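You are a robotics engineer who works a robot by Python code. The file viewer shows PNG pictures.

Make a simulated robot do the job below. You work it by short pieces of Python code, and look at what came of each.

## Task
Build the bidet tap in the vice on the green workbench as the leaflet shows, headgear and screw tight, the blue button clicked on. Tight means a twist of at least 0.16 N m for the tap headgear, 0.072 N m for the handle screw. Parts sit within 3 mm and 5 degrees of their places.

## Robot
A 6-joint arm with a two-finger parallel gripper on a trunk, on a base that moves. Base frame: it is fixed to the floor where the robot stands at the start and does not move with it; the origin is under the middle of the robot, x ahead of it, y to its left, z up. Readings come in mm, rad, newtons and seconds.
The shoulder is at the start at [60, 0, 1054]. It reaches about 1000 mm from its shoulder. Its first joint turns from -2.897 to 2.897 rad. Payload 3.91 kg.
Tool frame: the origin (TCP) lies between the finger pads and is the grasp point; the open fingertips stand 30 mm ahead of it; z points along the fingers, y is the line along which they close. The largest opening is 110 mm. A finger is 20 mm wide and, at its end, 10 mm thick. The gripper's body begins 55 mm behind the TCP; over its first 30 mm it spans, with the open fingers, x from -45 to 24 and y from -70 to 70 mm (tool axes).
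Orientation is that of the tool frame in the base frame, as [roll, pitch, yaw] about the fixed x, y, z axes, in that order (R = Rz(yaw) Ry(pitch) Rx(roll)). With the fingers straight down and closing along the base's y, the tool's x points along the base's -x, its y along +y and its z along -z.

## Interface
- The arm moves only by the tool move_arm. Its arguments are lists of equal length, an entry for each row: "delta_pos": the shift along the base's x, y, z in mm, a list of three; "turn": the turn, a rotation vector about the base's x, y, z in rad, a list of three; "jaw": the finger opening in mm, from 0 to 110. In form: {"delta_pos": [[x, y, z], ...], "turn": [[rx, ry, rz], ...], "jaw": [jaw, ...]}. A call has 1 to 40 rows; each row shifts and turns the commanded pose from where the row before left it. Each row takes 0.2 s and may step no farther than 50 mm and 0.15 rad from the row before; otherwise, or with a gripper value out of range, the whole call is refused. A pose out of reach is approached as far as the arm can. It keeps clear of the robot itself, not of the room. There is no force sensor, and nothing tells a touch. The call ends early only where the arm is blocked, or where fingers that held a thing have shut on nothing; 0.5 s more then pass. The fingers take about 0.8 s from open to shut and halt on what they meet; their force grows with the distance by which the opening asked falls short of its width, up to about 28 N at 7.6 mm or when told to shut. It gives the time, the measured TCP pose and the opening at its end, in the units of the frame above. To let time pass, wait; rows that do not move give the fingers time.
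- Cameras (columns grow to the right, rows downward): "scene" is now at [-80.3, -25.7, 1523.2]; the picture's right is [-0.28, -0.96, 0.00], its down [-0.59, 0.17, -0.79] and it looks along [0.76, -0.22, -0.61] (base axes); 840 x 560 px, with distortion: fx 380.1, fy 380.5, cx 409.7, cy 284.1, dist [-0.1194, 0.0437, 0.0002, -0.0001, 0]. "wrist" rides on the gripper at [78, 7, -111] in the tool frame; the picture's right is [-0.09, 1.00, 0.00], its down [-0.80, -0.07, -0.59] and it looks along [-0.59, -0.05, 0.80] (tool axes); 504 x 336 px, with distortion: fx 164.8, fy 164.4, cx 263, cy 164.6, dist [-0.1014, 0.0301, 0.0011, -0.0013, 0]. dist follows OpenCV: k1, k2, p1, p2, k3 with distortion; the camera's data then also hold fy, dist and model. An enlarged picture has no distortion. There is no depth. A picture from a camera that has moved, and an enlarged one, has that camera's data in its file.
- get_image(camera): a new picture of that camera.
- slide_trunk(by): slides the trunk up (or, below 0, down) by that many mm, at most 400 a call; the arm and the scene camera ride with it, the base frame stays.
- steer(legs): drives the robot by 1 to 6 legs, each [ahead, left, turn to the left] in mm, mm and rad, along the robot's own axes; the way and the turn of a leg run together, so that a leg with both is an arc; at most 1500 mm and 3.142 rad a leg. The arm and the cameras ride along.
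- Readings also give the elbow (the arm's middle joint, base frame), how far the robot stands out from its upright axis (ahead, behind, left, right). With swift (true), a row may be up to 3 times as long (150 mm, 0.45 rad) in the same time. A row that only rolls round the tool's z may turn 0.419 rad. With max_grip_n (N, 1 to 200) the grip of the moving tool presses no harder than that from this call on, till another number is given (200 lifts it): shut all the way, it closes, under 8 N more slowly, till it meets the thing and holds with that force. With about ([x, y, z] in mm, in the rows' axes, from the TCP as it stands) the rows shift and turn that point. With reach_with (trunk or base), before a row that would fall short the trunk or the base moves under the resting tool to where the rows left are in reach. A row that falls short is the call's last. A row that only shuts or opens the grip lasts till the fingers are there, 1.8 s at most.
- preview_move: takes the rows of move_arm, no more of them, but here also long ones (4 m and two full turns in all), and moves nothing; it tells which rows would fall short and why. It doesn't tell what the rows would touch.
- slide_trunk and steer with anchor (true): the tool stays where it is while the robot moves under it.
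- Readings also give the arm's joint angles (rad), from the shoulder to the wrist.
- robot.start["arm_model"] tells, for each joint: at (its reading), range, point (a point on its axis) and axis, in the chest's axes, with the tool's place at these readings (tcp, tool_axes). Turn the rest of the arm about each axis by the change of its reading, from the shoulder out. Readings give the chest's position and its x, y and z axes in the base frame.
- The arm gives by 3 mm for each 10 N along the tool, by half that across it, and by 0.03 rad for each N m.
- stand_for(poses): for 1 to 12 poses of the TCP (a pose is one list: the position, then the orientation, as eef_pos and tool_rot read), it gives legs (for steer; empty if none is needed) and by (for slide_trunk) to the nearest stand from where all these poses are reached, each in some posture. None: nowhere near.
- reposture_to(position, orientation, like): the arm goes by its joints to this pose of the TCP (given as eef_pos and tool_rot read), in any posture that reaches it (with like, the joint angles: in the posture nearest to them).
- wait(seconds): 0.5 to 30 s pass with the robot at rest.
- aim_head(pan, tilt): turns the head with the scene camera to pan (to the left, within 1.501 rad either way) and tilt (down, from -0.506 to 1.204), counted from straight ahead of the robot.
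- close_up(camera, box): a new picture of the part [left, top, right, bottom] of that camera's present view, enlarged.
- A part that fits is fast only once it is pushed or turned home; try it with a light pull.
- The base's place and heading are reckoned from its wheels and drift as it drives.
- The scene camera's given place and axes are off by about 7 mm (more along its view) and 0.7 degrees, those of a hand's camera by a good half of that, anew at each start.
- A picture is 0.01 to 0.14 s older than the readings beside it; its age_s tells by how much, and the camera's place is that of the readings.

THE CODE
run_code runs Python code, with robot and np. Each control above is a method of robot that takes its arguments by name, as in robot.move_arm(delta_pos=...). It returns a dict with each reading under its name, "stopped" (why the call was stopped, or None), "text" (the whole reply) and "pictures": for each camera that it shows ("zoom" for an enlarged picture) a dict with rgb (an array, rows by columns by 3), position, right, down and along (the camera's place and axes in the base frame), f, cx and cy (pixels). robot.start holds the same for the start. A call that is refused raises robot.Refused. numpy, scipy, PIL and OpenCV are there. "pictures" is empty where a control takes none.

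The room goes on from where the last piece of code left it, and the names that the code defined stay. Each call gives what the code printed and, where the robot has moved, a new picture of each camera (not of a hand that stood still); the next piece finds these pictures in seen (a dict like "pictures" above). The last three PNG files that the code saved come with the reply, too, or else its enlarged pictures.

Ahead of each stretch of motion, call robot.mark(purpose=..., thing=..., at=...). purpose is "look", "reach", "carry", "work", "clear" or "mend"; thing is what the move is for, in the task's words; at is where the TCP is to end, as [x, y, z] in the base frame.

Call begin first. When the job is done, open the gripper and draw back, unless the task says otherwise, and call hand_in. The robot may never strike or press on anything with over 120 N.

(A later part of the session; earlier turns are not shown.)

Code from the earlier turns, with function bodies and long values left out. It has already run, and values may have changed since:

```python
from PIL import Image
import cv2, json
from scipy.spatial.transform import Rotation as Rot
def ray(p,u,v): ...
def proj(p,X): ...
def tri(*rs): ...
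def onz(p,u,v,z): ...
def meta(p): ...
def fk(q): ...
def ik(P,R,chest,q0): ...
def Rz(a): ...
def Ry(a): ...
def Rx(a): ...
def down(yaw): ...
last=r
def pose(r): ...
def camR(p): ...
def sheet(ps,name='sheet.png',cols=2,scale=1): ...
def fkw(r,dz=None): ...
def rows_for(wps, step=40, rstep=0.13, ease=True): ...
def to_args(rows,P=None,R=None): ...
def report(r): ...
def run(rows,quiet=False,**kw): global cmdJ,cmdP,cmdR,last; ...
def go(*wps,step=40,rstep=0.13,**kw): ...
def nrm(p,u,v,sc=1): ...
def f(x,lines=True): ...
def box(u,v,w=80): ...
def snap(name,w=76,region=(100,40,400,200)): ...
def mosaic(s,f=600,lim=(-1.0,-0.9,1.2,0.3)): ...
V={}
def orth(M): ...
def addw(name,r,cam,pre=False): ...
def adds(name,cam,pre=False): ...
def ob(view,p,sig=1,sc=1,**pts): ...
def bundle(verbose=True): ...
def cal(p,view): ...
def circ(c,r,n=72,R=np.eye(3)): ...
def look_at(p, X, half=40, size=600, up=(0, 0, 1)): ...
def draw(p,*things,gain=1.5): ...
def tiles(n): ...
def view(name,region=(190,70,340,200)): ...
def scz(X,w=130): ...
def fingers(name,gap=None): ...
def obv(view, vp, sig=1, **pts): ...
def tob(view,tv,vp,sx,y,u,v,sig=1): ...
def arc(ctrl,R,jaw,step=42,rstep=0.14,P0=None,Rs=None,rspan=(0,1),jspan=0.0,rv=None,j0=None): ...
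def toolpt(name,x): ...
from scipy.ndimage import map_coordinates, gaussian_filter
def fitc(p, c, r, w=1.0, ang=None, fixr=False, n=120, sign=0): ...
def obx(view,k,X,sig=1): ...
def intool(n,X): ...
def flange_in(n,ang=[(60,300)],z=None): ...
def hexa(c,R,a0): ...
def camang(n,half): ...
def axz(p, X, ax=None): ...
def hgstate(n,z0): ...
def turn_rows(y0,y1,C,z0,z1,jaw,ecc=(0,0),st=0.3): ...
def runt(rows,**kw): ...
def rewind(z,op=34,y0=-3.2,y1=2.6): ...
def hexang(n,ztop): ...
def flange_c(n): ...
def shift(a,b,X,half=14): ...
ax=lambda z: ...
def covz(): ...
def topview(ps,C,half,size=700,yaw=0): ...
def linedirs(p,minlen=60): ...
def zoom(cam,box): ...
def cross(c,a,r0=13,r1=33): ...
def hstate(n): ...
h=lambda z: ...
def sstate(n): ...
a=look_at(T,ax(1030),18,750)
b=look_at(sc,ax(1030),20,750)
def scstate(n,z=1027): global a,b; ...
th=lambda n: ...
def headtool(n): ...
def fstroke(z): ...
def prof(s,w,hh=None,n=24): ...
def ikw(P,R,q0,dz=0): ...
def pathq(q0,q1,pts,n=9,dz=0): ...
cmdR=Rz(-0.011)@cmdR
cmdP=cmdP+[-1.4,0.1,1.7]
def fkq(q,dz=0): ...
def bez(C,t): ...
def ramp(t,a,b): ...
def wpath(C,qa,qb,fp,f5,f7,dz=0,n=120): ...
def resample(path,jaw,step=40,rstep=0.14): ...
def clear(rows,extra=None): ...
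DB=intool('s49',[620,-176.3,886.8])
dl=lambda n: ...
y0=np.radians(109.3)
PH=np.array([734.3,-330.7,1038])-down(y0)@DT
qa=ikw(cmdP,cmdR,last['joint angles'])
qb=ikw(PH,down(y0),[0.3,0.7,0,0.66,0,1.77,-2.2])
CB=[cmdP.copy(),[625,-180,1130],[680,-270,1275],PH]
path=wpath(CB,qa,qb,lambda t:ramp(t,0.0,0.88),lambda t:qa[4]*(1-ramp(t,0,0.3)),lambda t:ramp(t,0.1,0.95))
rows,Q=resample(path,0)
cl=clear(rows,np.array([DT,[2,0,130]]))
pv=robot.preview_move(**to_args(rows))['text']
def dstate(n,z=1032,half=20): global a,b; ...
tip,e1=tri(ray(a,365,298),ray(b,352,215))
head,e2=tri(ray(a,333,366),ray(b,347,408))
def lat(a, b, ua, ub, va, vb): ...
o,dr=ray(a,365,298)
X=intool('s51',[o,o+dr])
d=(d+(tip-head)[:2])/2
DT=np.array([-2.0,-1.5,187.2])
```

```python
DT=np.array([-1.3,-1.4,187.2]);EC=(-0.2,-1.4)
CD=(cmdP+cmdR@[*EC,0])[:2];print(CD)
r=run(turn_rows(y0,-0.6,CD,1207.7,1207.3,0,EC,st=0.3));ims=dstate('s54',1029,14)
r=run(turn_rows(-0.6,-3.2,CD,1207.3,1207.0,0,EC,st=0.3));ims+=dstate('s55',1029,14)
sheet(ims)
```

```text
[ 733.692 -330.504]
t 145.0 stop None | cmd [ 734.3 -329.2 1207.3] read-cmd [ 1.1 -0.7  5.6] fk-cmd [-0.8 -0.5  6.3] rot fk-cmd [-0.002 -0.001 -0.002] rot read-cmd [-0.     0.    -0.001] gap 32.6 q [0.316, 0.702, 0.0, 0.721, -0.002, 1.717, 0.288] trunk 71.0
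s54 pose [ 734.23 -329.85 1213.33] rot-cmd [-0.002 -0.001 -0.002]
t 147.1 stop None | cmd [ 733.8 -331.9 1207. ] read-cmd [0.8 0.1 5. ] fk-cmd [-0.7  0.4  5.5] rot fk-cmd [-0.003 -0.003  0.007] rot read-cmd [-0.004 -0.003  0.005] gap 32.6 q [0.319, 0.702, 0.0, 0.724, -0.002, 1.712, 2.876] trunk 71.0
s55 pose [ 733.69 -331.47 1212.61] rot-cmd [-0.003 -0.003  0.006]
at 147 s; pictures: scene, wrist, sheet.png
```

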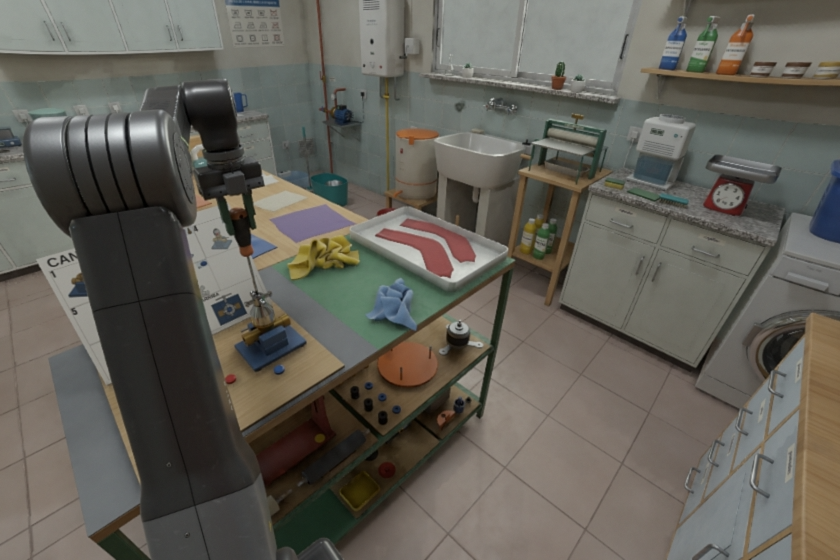

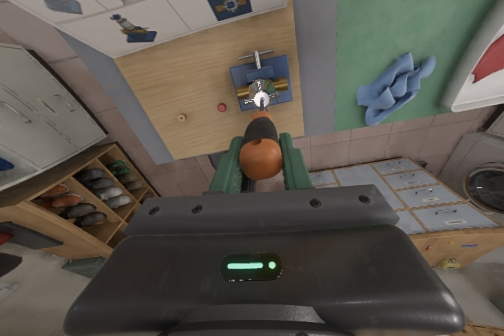

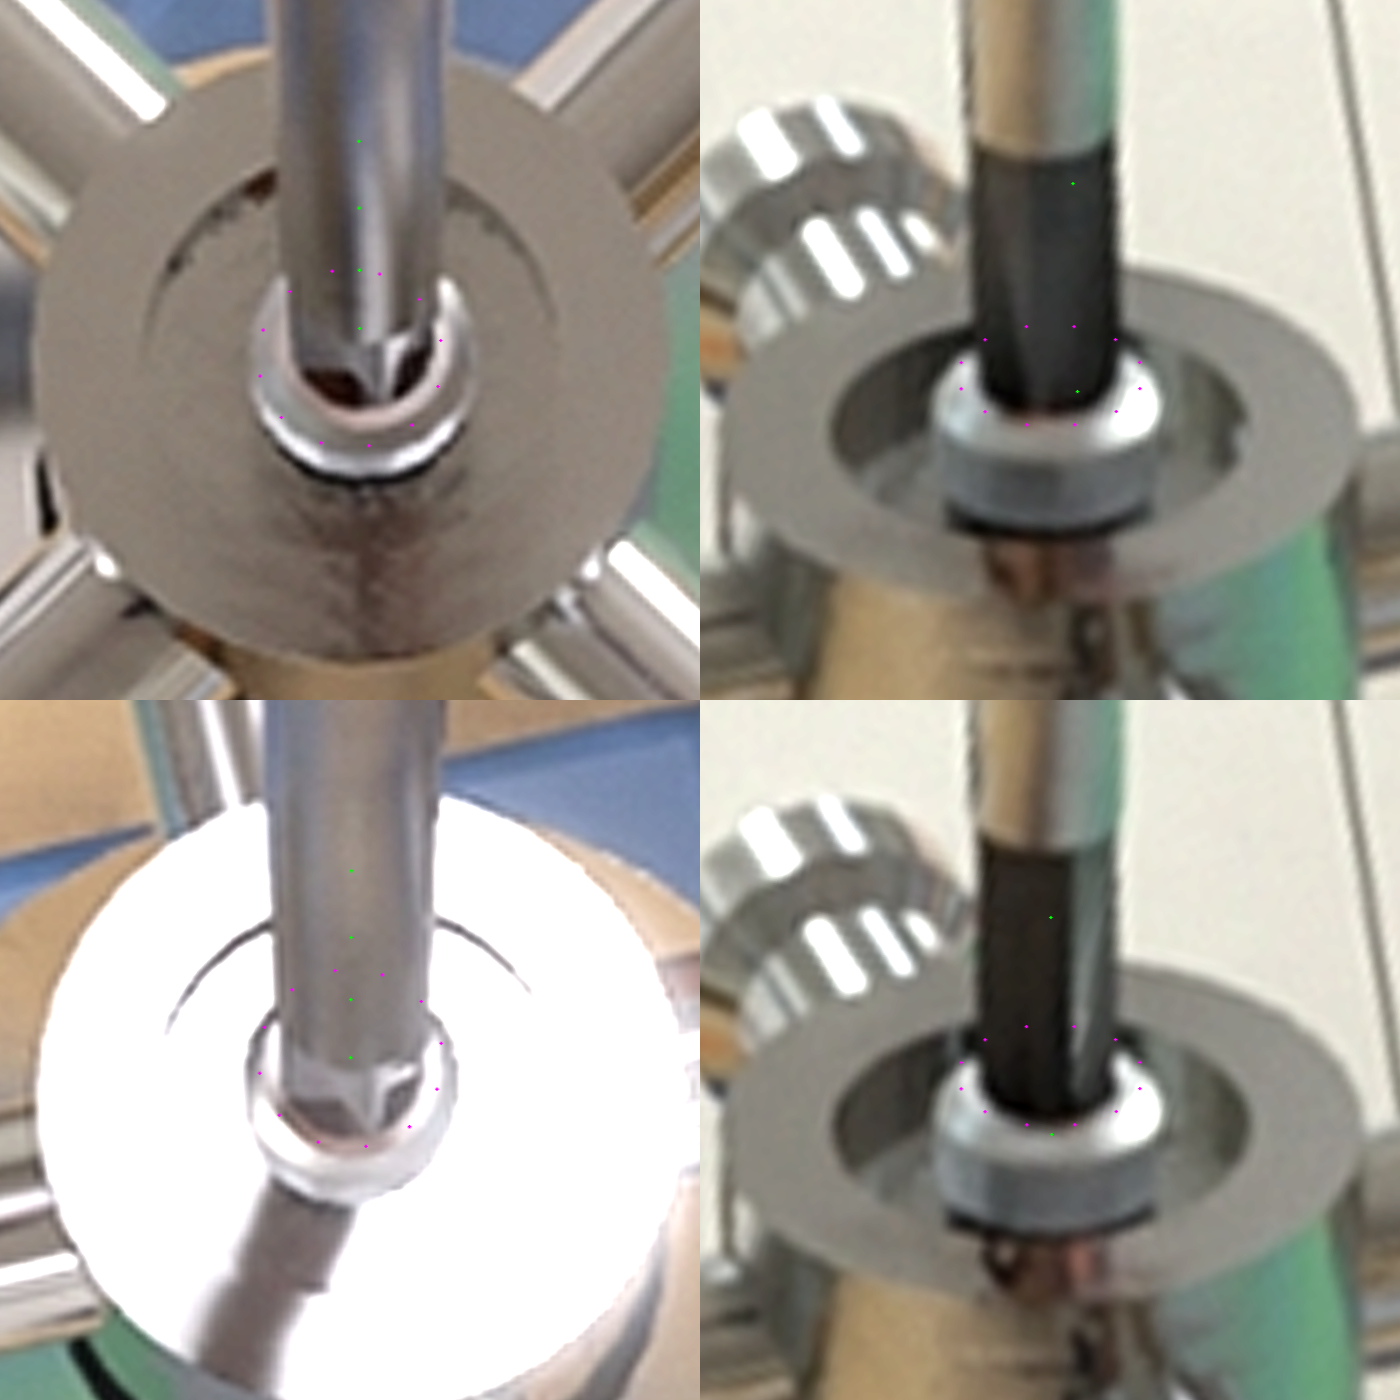

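```python
def dpos(y,z):
    e=down(y)@[*EC,0];return np.array([CD[0]-e[0],CD[1]-e[1],z])
def reseat(ya,yb,z):
    rows=[(dpos(ya,z+4),down(ya),0),(dpos(ya,z+8),down(ya),0)]+turn_rows(ya,yb,CD,z+8,z+8,0,EC,st=0.39)
    return run(rows)
def seat(y,z): return run([(dpos(y,z+k),down(y),0) for k in (5,2.5,0)])
y1=-3.2+1.5*np.pi
r=reseat(-3.2,y1,1207.0);ims=dstate('s56',1029,14)
sheet(ims)
```

```text
t 150.7 stop None | cmd [ 732.3 -330.6 1215. ] read-cmd [ 1.1 -0.2  0.7] fk-cmd [-1.  -0.2  3.8] rot fk-cmd [-0.006 -0.003 -0.003] rot read-cmd [-0.005  0.003 -0.003] gap 32.7 q [0.318, 0.696, 0.0, 0.717, -0.005, 1.724, -1.826] trunk 71.0
s56 pose [ 732.13 -331.08 1217.74] rot-cmd [-0.005 -0.001 -0.003]
at 151 s; pictures: scene, wrist, sheet.png
```

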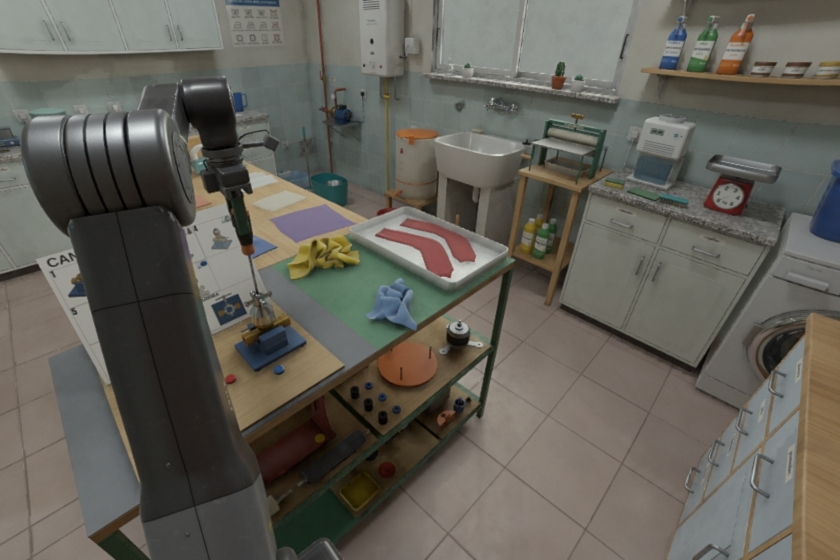

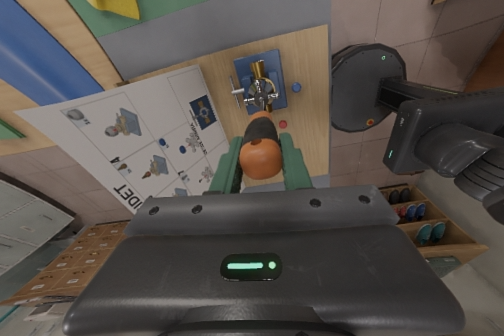

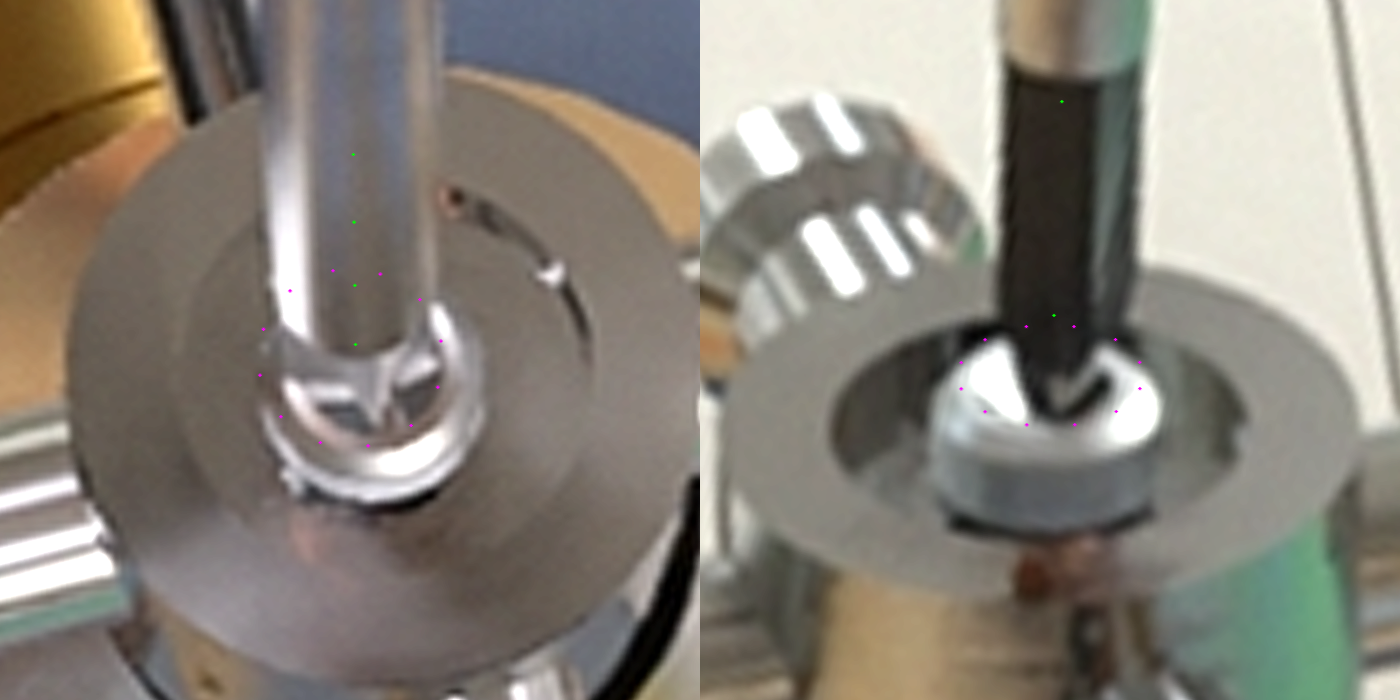

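```python
CD=CD+[0.4,0.3]
r=seat(y1,1207.0);ims=dstate('s57',1029,14)
r=run(turn_rows(y1,-3.2,CD,1207.0,1206.3,0,EC,st=0.3));ims+=dstate('s58',1029,14)
sheet(ims)
```

```text
t 151.7 stop None | cmd [ 732.7 -330.3 1207. ] read-cmd [-0.1 -0.2  5.5] fk-cmd [-1.2 -0.6  5.9] rot fk-cmd [-0.005 -0.    -0.003] rot read-cmd [-0.005  0.002 -0.002] gap 32.7 q [0.318, 0.698, 0.0, 0.73, -0.005, 1.712, -1.826] trunk 71.0
s57 pose [ 732.07 -330.83 1212.58] rot-cmd [-0.005  0.    -0.002]
t 155.3 stop None | cmd [ 734.2 -331.6 1206.3] read-cmd [ 0.8 -1.1  3. ] fk-cmd [-0.8 -0.8  6.1] rot fk-cmd [-0.    -0.002  0.008] rot read-cmd [-0.002 -0.002  0.007] gap 32.7 q [0.321, 0.705, 0.0, 0.719, 0.0, 1.716, 2.873] trunk 71.0
s58 pose [ 734.24 -332.34 1211.66] rot-cmd [-0.    -0.002  0.008]
at 155 s; pictures: scene, wrist, sheet.png
```

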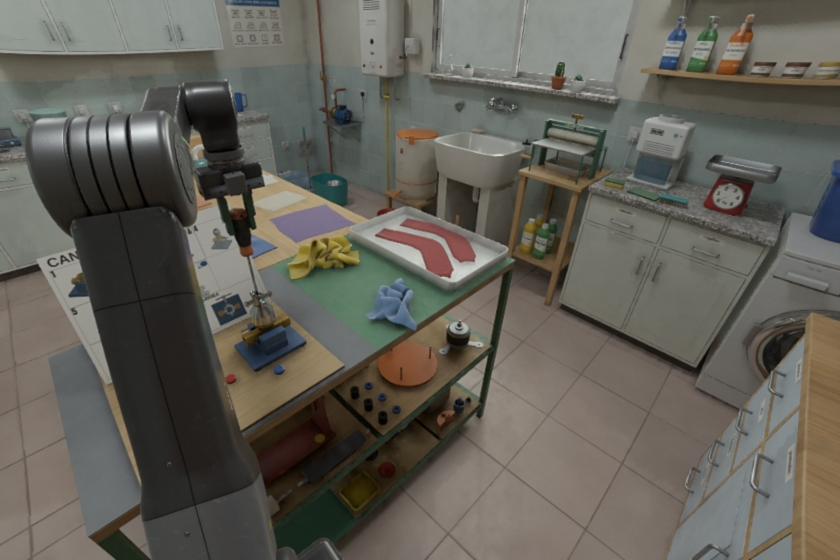

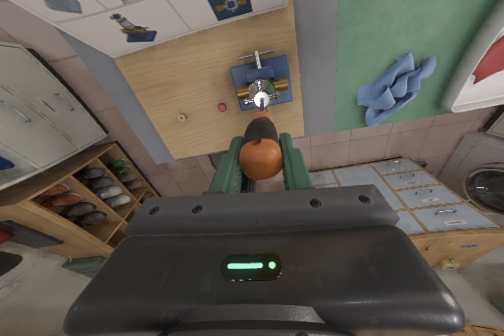

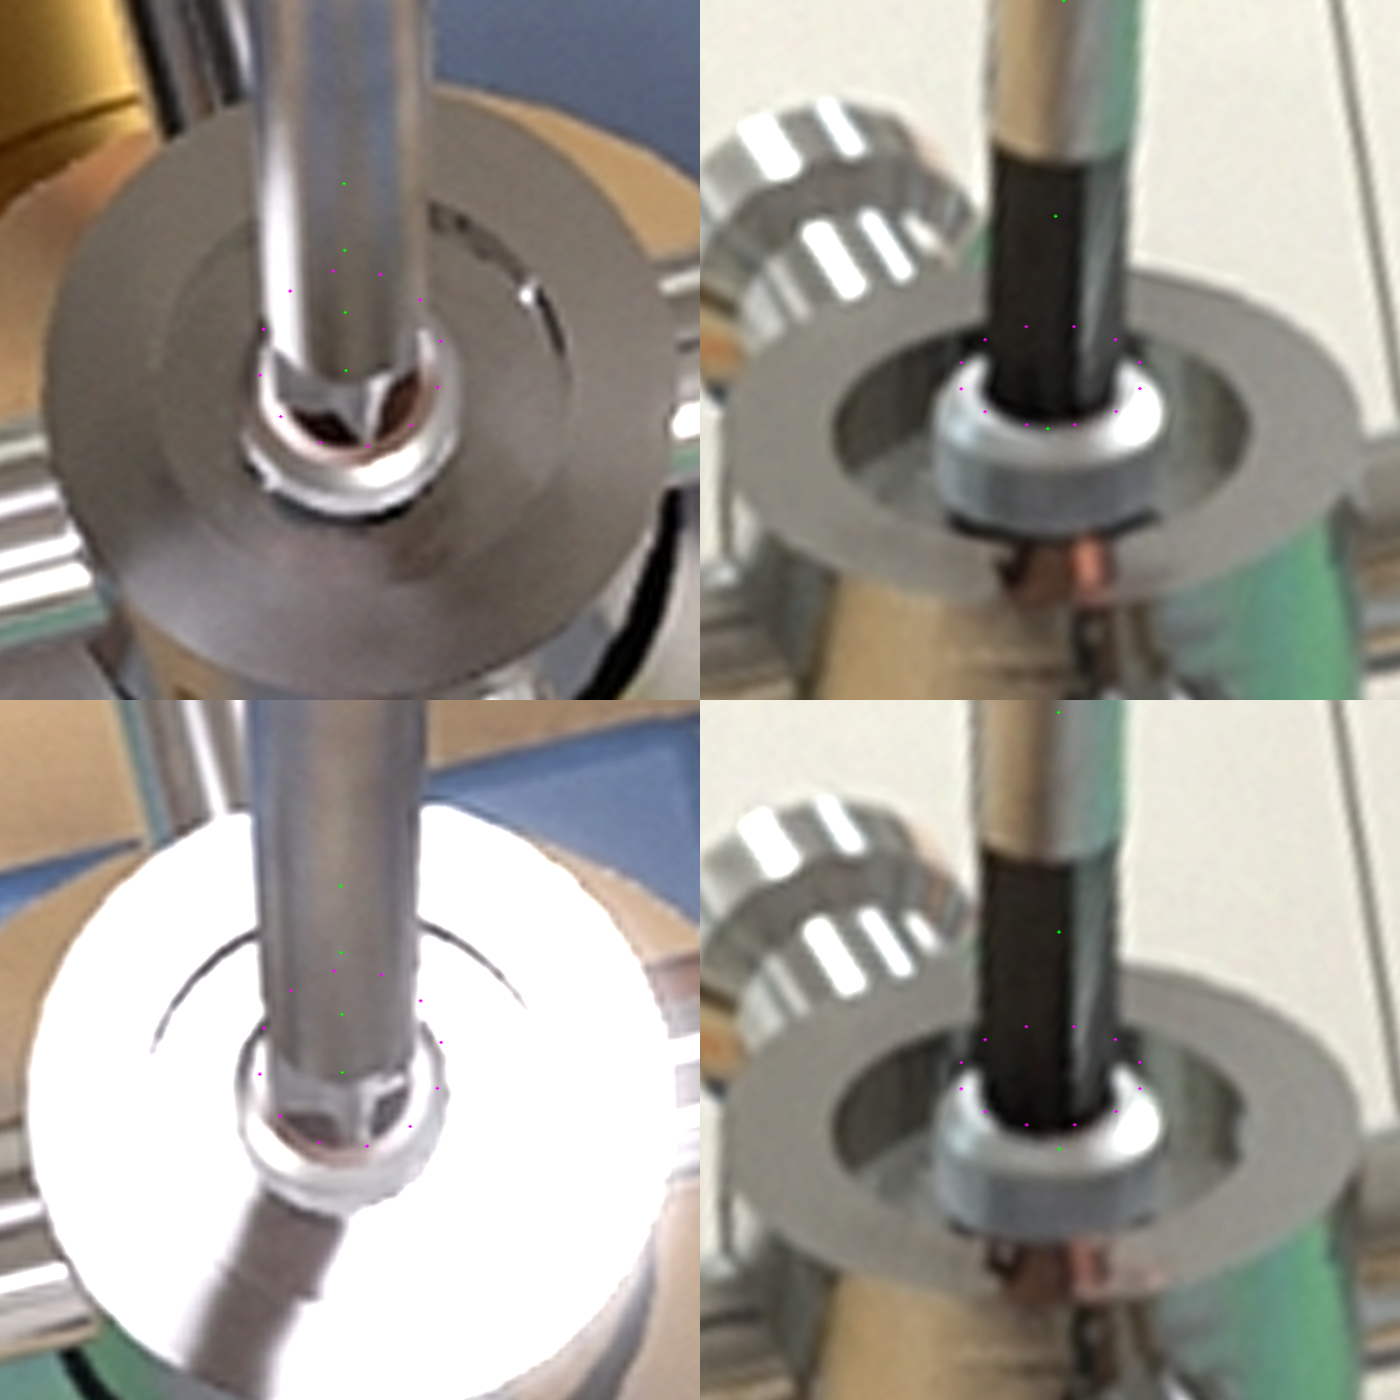

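```python
r=reseat(-3.2,y1,1206.6)
r=run([(dpos(y1,z),down(y1),0) for z in (1211.5,1209,1206.5,1204.3)])
def toolimg():
    return zoom('wrist',box(261,148,76))['rgb']
def ecc(A,B,bx):
    f=lambda I:cv2.GaussianBlur((I[bx[1]:bx[3],bx[0]:bx[2],0].astype(np.float32)+5)/(I[bx[1]:bx[3],bx[0]:bx[2]].astype(np.float32).sum(2)+15),(0,0),1.2)
    w=np.eye(2,3,dtype=np.float32)
    try: _,w=cv2.findTransformECC(f(A),f(B),w,cv2.MOTION_TRANSLATION,(3,100,1e-6),None,5);return w[:,2].round(2)
    except Exception: return None
ref=toolimg();refsc=scz(ax(1015));Image.fromarray(ref).save('b.png')
KN=[ax(1016.5)+Rz(np.radians(3.6+k))@[27,0,0] for k in (180,)]
MON=[]
def mon(n,y):
    ims=dstate(n,1029,14);sc=scz(ax(1015));ti=toolimg();q=last['joint angles']
    try: hs=shift(refsc,sc,KN[0],9).round(2)
    except Exception: hs=None
    v=V[n];lag=Rot.from_matrix(v['R']@cmdR.T).as_rotvec()[2]
    print('  MON yaw %.2f lag %.4f z %.2f gap %.1f'%(y,lag,v['P'][2],last['finger_gap']),'knob shift',hs)
    MON.append(dict(y=y,ims=ims,ti=ti,lag=lag,z=v['P'][2],hs=hs));return ims
ims=mon('s59',y1)
y=y1-2.0;r=run(turn_rows(y1,y,CD,1204.3,1204.1,0,EC,st=0.25));ims+=mon('s60',y)
sheet(ims)
```

```text
t 158.8 stop None | cmd [ 732.7 -330.3 1214.6] read-cmd [ 2.2 -1.   1.3] fk-cmd [-0.8  0.1  3.7] rot fk-cmd [-0.008 -0.004  0.002] rot read-cmd [-0.008 -0.001  0.   ] gap 32.7 q [0.316, 0.696, 0.0, 0.719, -0.007, 1.721, -1.829] trunk 71.0
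t 159.8 stop None | cmd [ 732.7 -330.3 1204.3] read-cmd [0.  0.5 6. ] fk-cmd [-0.8  0.1  8.1] rot fk-cmd [-0.008 -0.004 -0.   ] rot read-cmd [-0.008 -0.003  0.   ] gap 32.7 q [0.316, 0.696, 0.0, 0.735, -0.007, 1.705, -1.827] trunk 71.0
s59 pose [ 732.35 -329.98 1211.95] rot-cmd [-0.008 -0.003 -0.   ]
  MON yaw 1.51 lag -0.0004 z 1211.95 gap 32.7 knob shift [-0. -0.]
t 162.0 stop None | cmd [ 734.6 -328.9 1204.1] read-cmd [-0.6 -0.4  6.5] fk-cmd [-1.   0.2  7. ] rot fk-cmd [-0.003  0.001  0.004] rot read-cmd [-0.005 -0.001  0.004] gap 32.7 q [0.314, 0.702, 0.0, 0.728, -0.003, 1.712, 0.171] trunk 71.0
s60 pose [ 733.87 -328.96 1211.04] rot-cmd [-0.003  0.     0.004]
  MON yaw -0.49 lag 0.0037 z 1211.04 gap 32.7 knob shift [-0.04 -0.09]
at 162 s; pictures: scene, wrist, b.png, sheet.png
```

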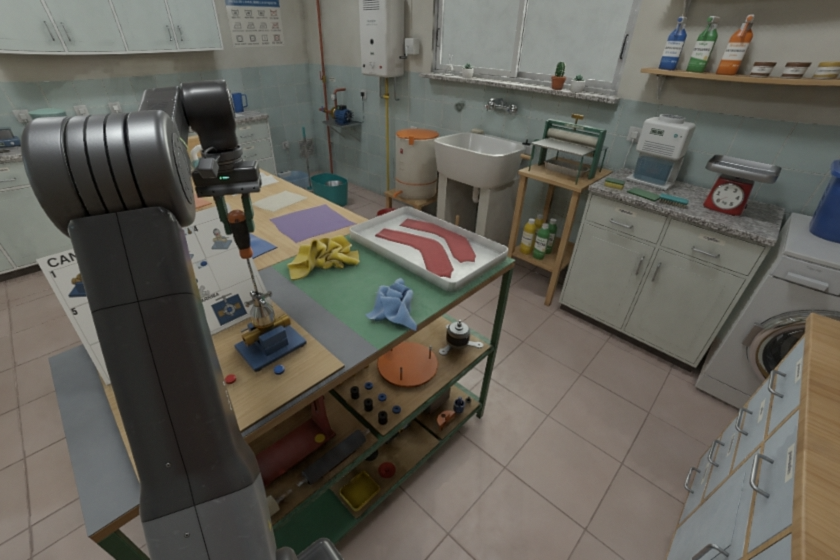

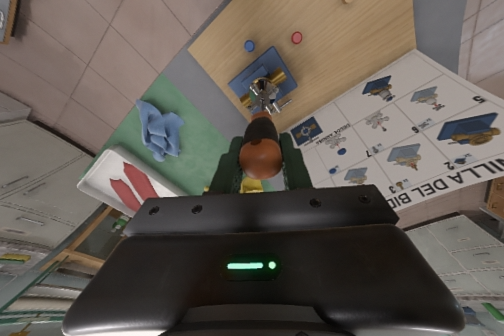

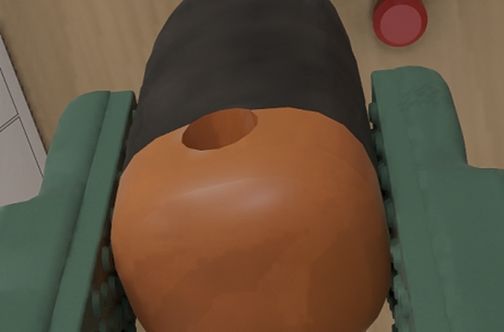

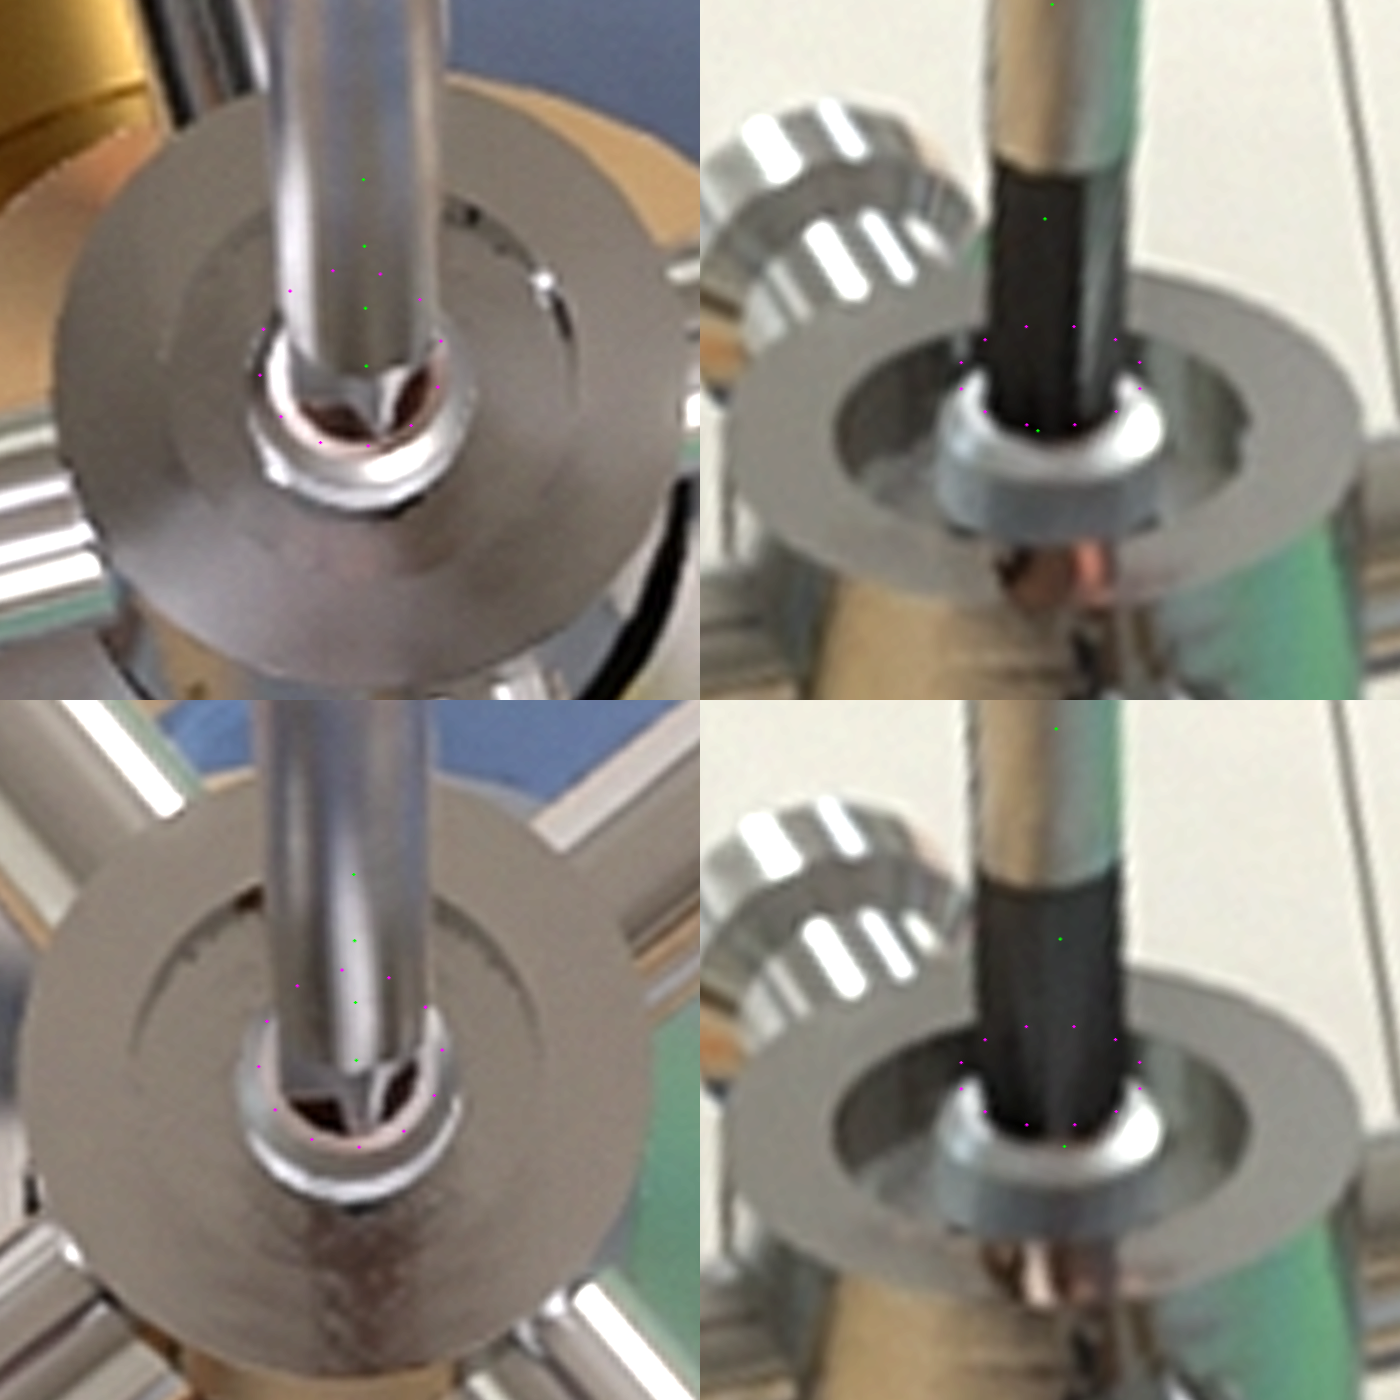

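```python
def band(b):
    g=gaussian_filter(b[120:260,320:370].astype(float).sum(2).mean(1),2);d=np.gradient(g);return 120+int(np.argmin(d))
def holepos(ti):
    f=lambda I:cv2.GaussianBlur(I[95:165,170:270].astype(np.float32)[...,0],(0,0),1.0)
    w=np.eye(2,3,dtype=np.float32);_,w=cv2.findTransformECC(f(ref),f(ti),w,cv2.MOTION_TRANSLATION,(3,100,1e-6),None,3);return w[:,2].round(2)
for m in MON: print(band(m['ims'][1]),holepos(m['ti']),ecc(ref,m['ti'],(150,90,290,170)))
NS=61
def steps(nmax,d=0.3):
    global y,NS
    for k in range(nmax):
        if y-d<-3.26: break
        m0=MON[-1];run(turn_rows(y,y-d,CD,cmdP[2],cmdP[2]-0.04,0,EC,st=0.15),quiet=True);y-=d
        mon('s%d'%NS,y);NS+=1;m=MON[-1];hp=holepos(m['ti']);bd=band(m['ims'][1]);print('    hole',hp,'band',bd,'q',last['joint angles'])
        if last['stopped'] or abs(hp[0]-holepos(m0['ti'])[0])>1.2 or m['lag']-m0['lag']>0.005 or m['lag']>0.013 or bd<band(m0['ims'][1])-8 or m['hs'] is None or np.abs(m['hs']).max()>0.45: break
steps(9)
sheet(MON[-2]['ims']+MON[-1]['ims'])
```

```text
172 [-0.03  0.  ] [-0.03  0.01]
186 [ 0.65 -0.4 ] [1.14 0.16]
s61 pose [ 734.02 -329.58 1211.91] rot-cmd [-0.001  0.001  0.001]
  MON yaw -0.79 lag 0.0009 z 1211.91 gap 32.7 knob shift [ 0.01 -0.11]
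    hole [ 0.68 -0.37] band 185 q [0.316, 0.703, 0.0, 0.723, -0.002, 1.716, 0.473]
s62 pose [ 734.91 -330.47 1211.24] rot-cmd [0.003 0.001 0.002]
  MON yaw -1.09 lag 0.0020 z 1211.24 gap 32.7 knob shift [-0.11 -0.09]
    hole [-0.18 -0.2 ] band 183 q [0.318, 0.707, 0.0, 0.717, 0.002, 1.719, 0.77]
s63 pose [ 734.32 -330.28 1211.6 ] rot-cmd [ 0.001 -0.004  0.003]
  MON yaw -1.39 lag 0.0033 z 1211.60 gap 32.7 knob shift [-0.24 -0.15]
    hole [ 0.16 -0.34] band 182 q [0.318, 0.703, 0.0, 0.723, 0.002, 1.712, 1.068]
s64 pose [ 734.66 -330.84 1211.38] rot-cmd [-0.    -0.001  0.007]
  MON yaw -1.69 lag 0.0074 z 1211.38 gap 32.7 knob shift [ 0.02 -0.11]
    hole [ 1.92 -0.86] band 180 q [0.318, 0.707, 0.0, 0.717, 0.0, 1.717, 1.365]
at 166 s; pictures: scene, wrist, sheet.png
```

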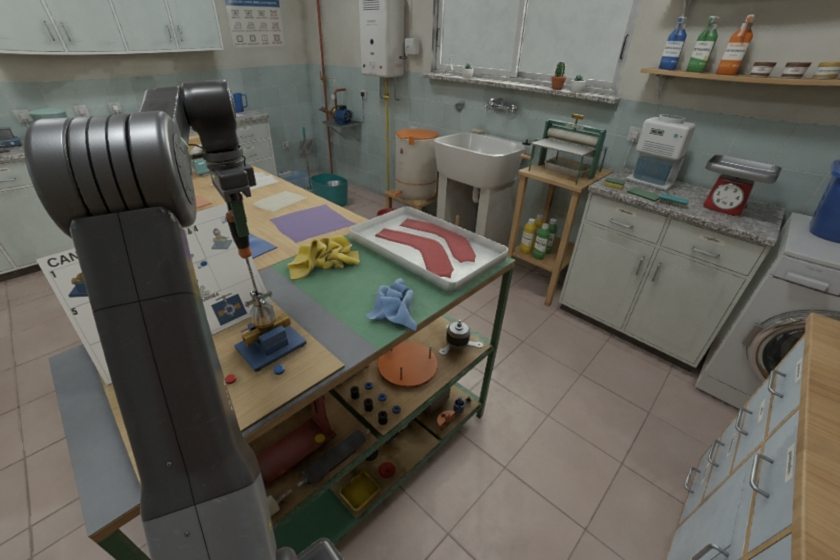

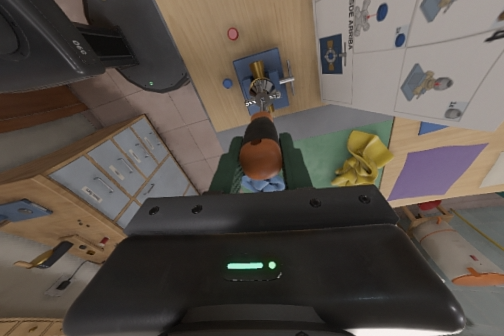

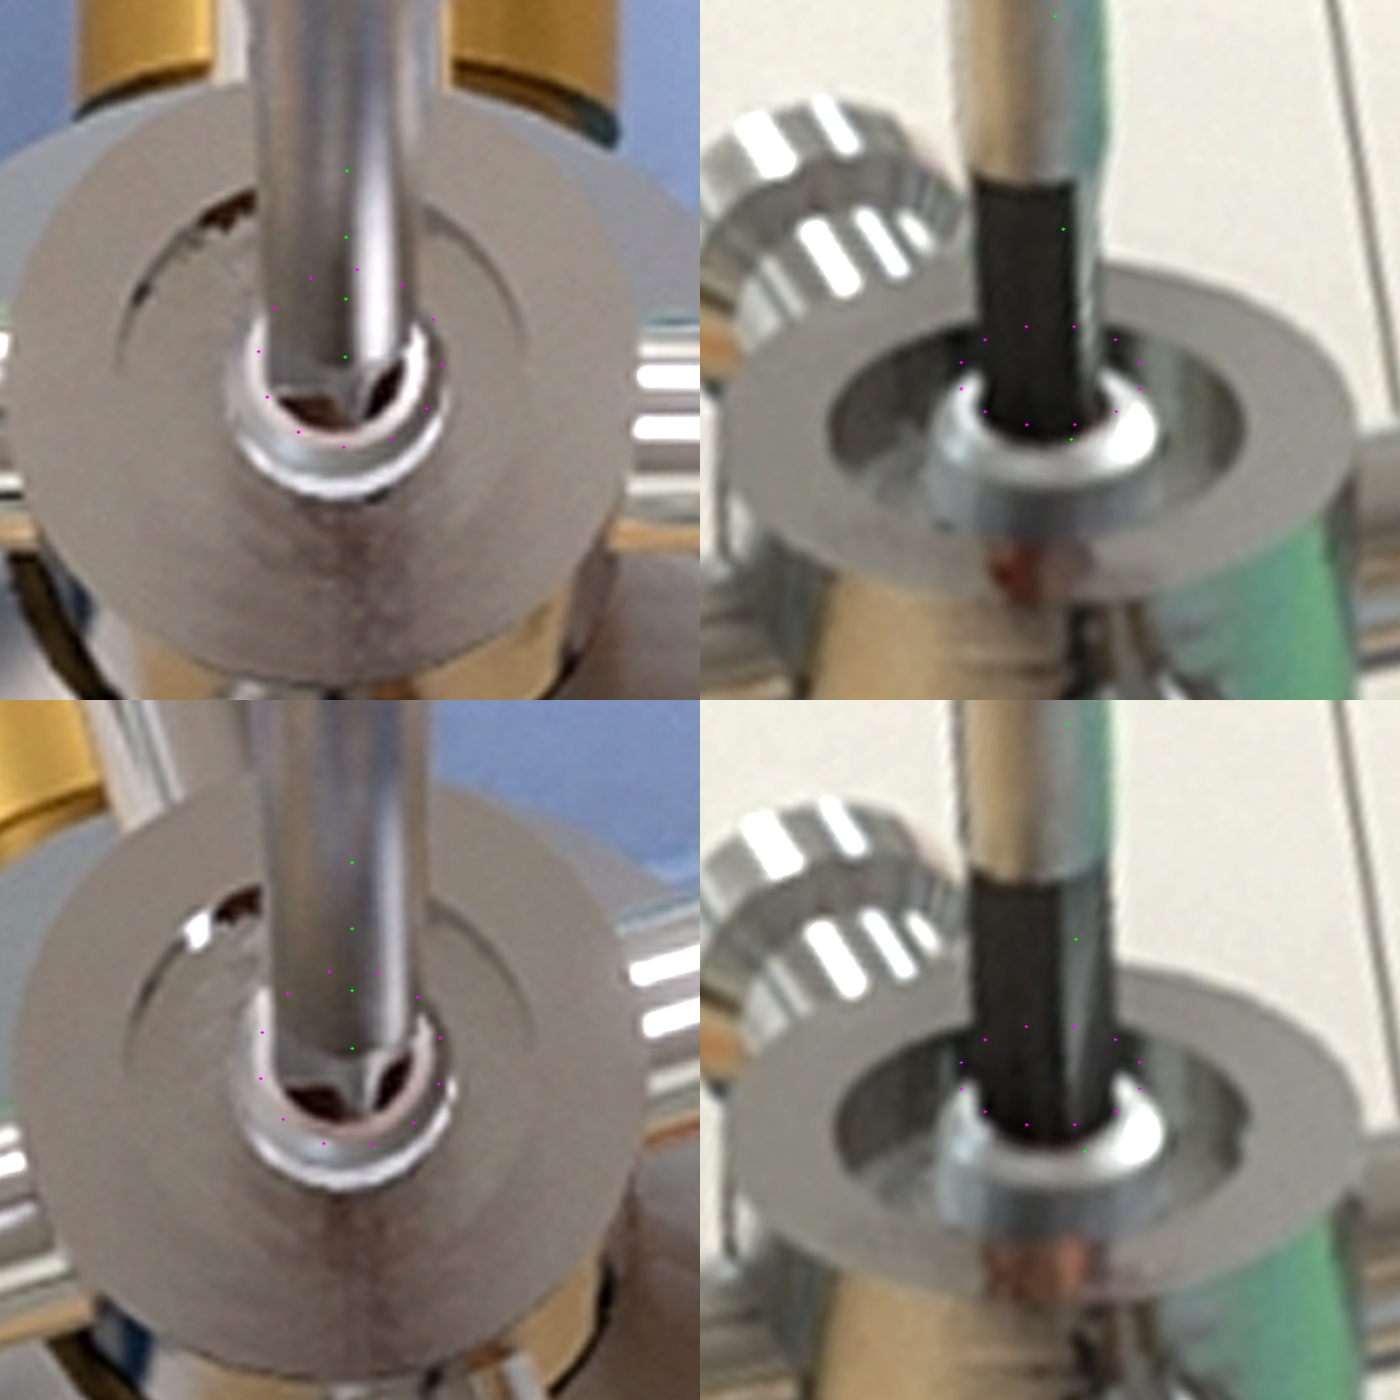

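```python
steps(1,0.2)
for m in MON: print(round(m['y'],2),round(m['lag'],4),ecc(ref,m['ti'],(150,90,290,170)))
sheet(MON[-1]['ims']);sheet([m['ti'][60:200,130:330] for m in MON[-4:]],'b.png',cols=2,scale=4)
```

```text
s65 pose [ 734.65 -330.77 1211.3 ] rot-cmd [-0.001 -0.002  0.001]
  MON yaw -1.89 lag 0.0013 z 1211.30 gap 32.7 knob shift [-0.07 -0.04]
    hole [ 3.05 -0.98] band 180 q [0.318, 0.705, 0.0, 0.721, 0.0, 1.714, 1.571]
1.51 -0.0004 [-0.03  0.01]
-0.49 0.0037 [1.14 0.16]
-0.79 0.0009 [1.23 0.07]
-1.09 0.002 [0.67 0.05]
-1.39 0.0033 [ 0.61 -0.14]
-1.69 0.0074 [ 0.98 -0.1 ]
-1.89 0.0013 [0.95 0.04]
at 166 s; pictures: scene, wrist, sheet.png, b.png
```

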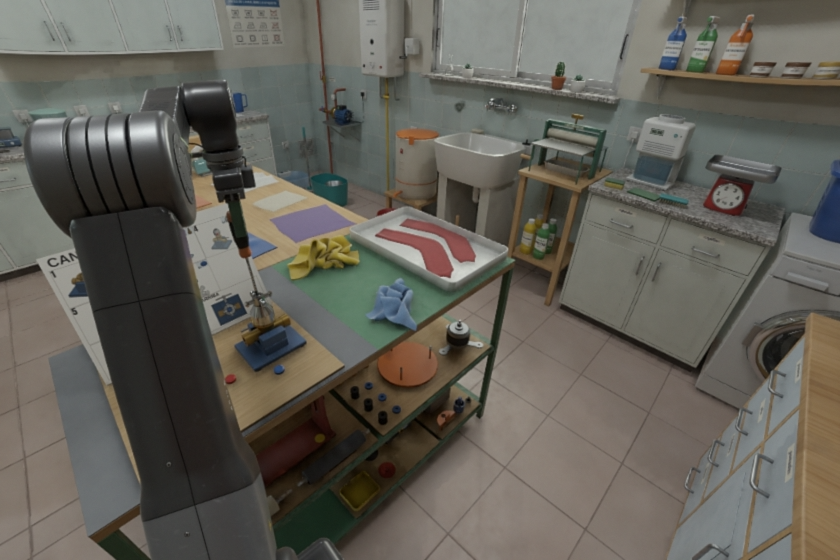

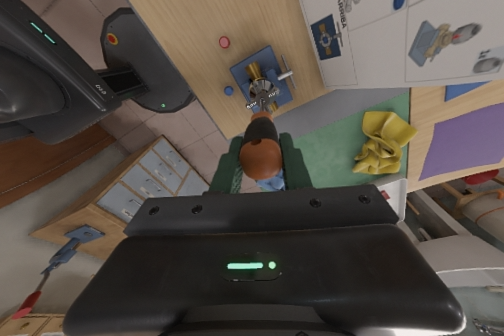

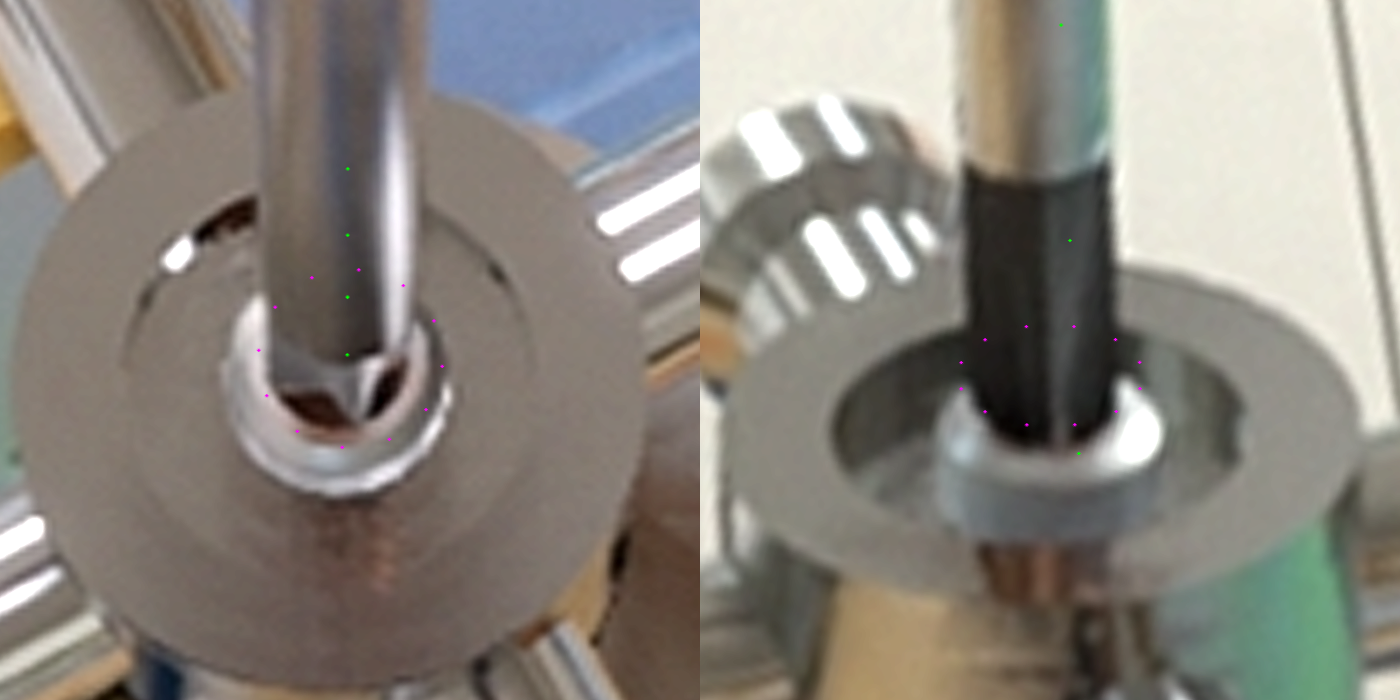

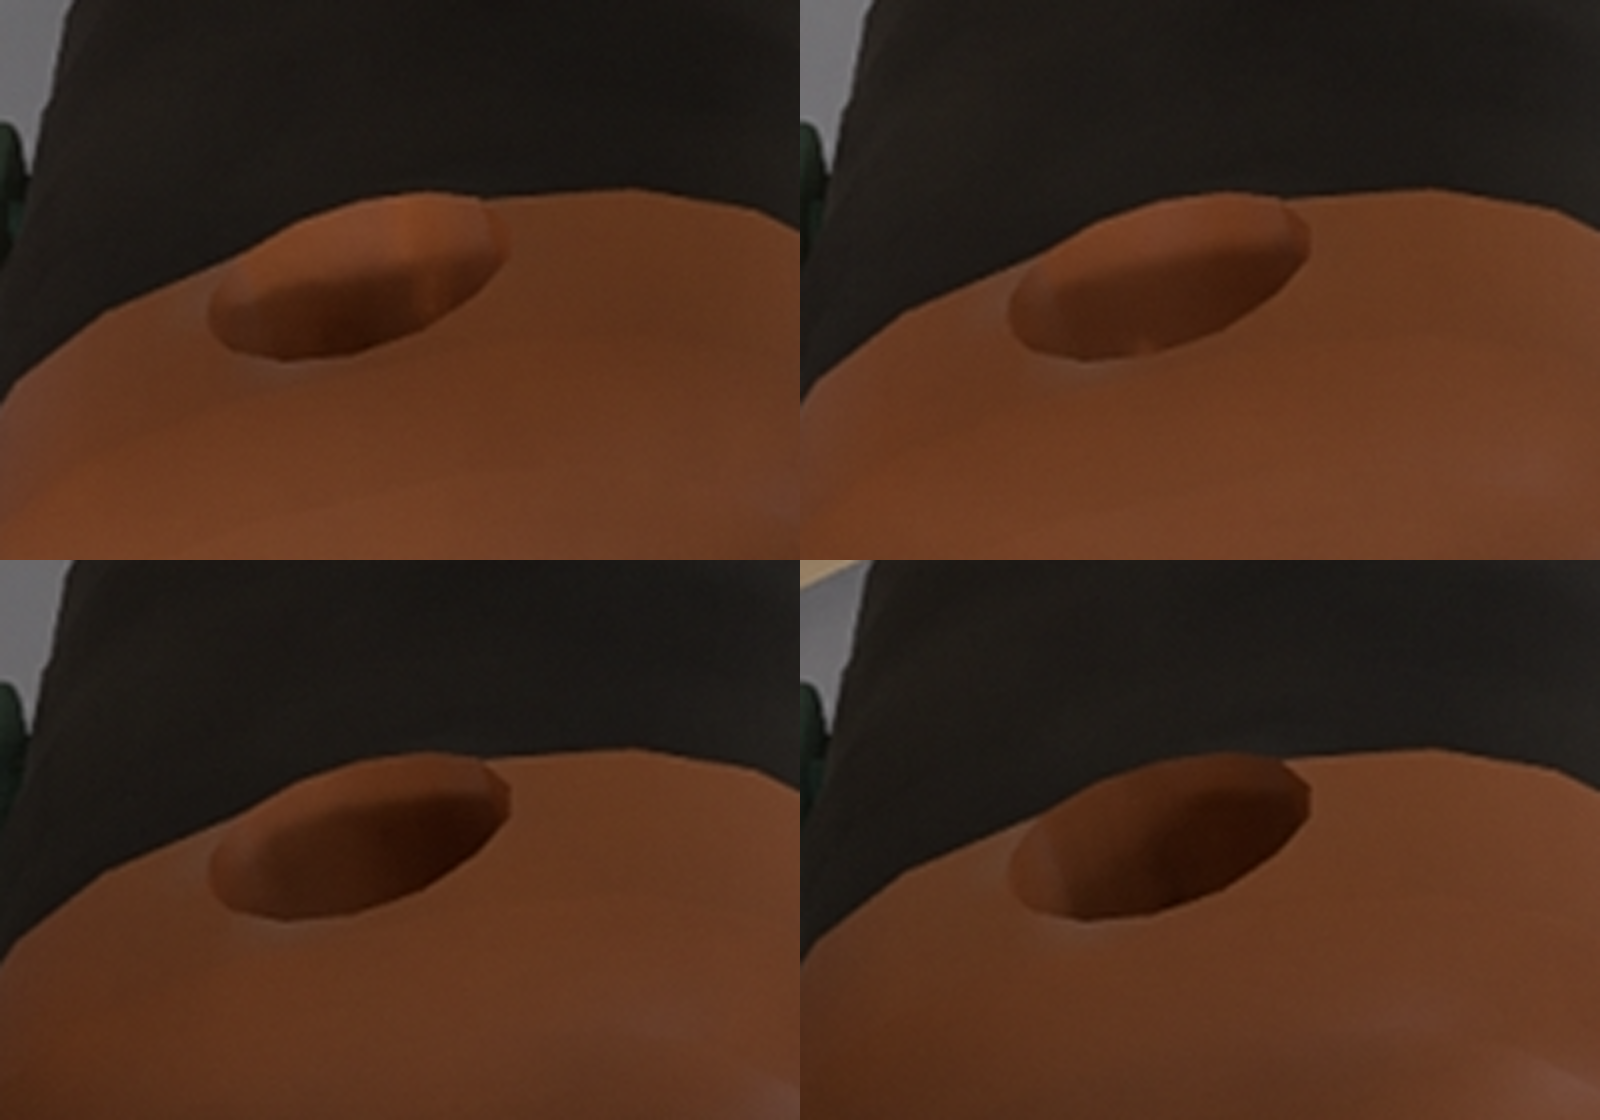

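```python
holepos=lambda ti:ecc(ref,ti,(150,90,290,170))
def steps(nmax,d=0.3):
    global y,NS
    for k in range(nmax):
        if y-d<-3.28: break
        m0=MON[-1];run(turn_rows(y,y-d,CD,cmdP[2],cmdP[2]-0.04,0,EC,st=0.15),quiet=True);y-=d
        mon('s%d'%NS,y);NS+=1;m=MON[-1];hp=holepos(m['ti']);bd=band(m['ims'][1]);print('    hole',hp,'band',bd,'q',last['joint angles'])
        if last['stopped'] or abs(hp[0]-holepos(m0['ti'])[0])>1.2 or m['lag']>0.0105 or bd<band(m0['ims'][1])-8 or m['hs'] is None or np.abs(m['hs']).max()>0.45: break
steps(4,0.25)
sheet([i for m in MON[-4:] for i in m['ims']],cols=4,scale=0.68)
```

```text
s66 pose [ 734.93 -331.07 1211.12] rot-cmd [ 0.001 -0.004  0.001]
  MON yaw -2.14 lag 0.0013 z 1211.12 gap 32.7 knob shift [-0.14 -0.01]
    hole [ 0.76 -0.25] band 176 q [0.319, 0.705, 0.0, 0.721, 0.002, 1.712, 1.82]
s67 pose [ 734.89 -331.2  1211.76] rot-cmd [ 0.    -0.005  0.01 ]
  MON yaw -2.39 lag 0.0101 z 1211.76 gap 32.7 knob shift [-0.14  0.08]
    hole [ 0.47 -0.27] band 175 q [0.319, 0.703, 0.0, 0.723, 0.002, 1.71, 2.061]
s68 pose [ 734.75 -331.16 1211.59] rot-cmd [-0.001 -0.005  0.015]
  MON yaw -2.64 lag 0.0145 z 1211.59 gap 32.7 knob shift [-0.22  0.05]
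    hole [ 0.24 -0.13] band 173 q [0.319, 0.703, 0.0, 0.723, 0.0, 1.71, 2.306]
at 169 s; pictures: scene, wrist, sheet.png
```

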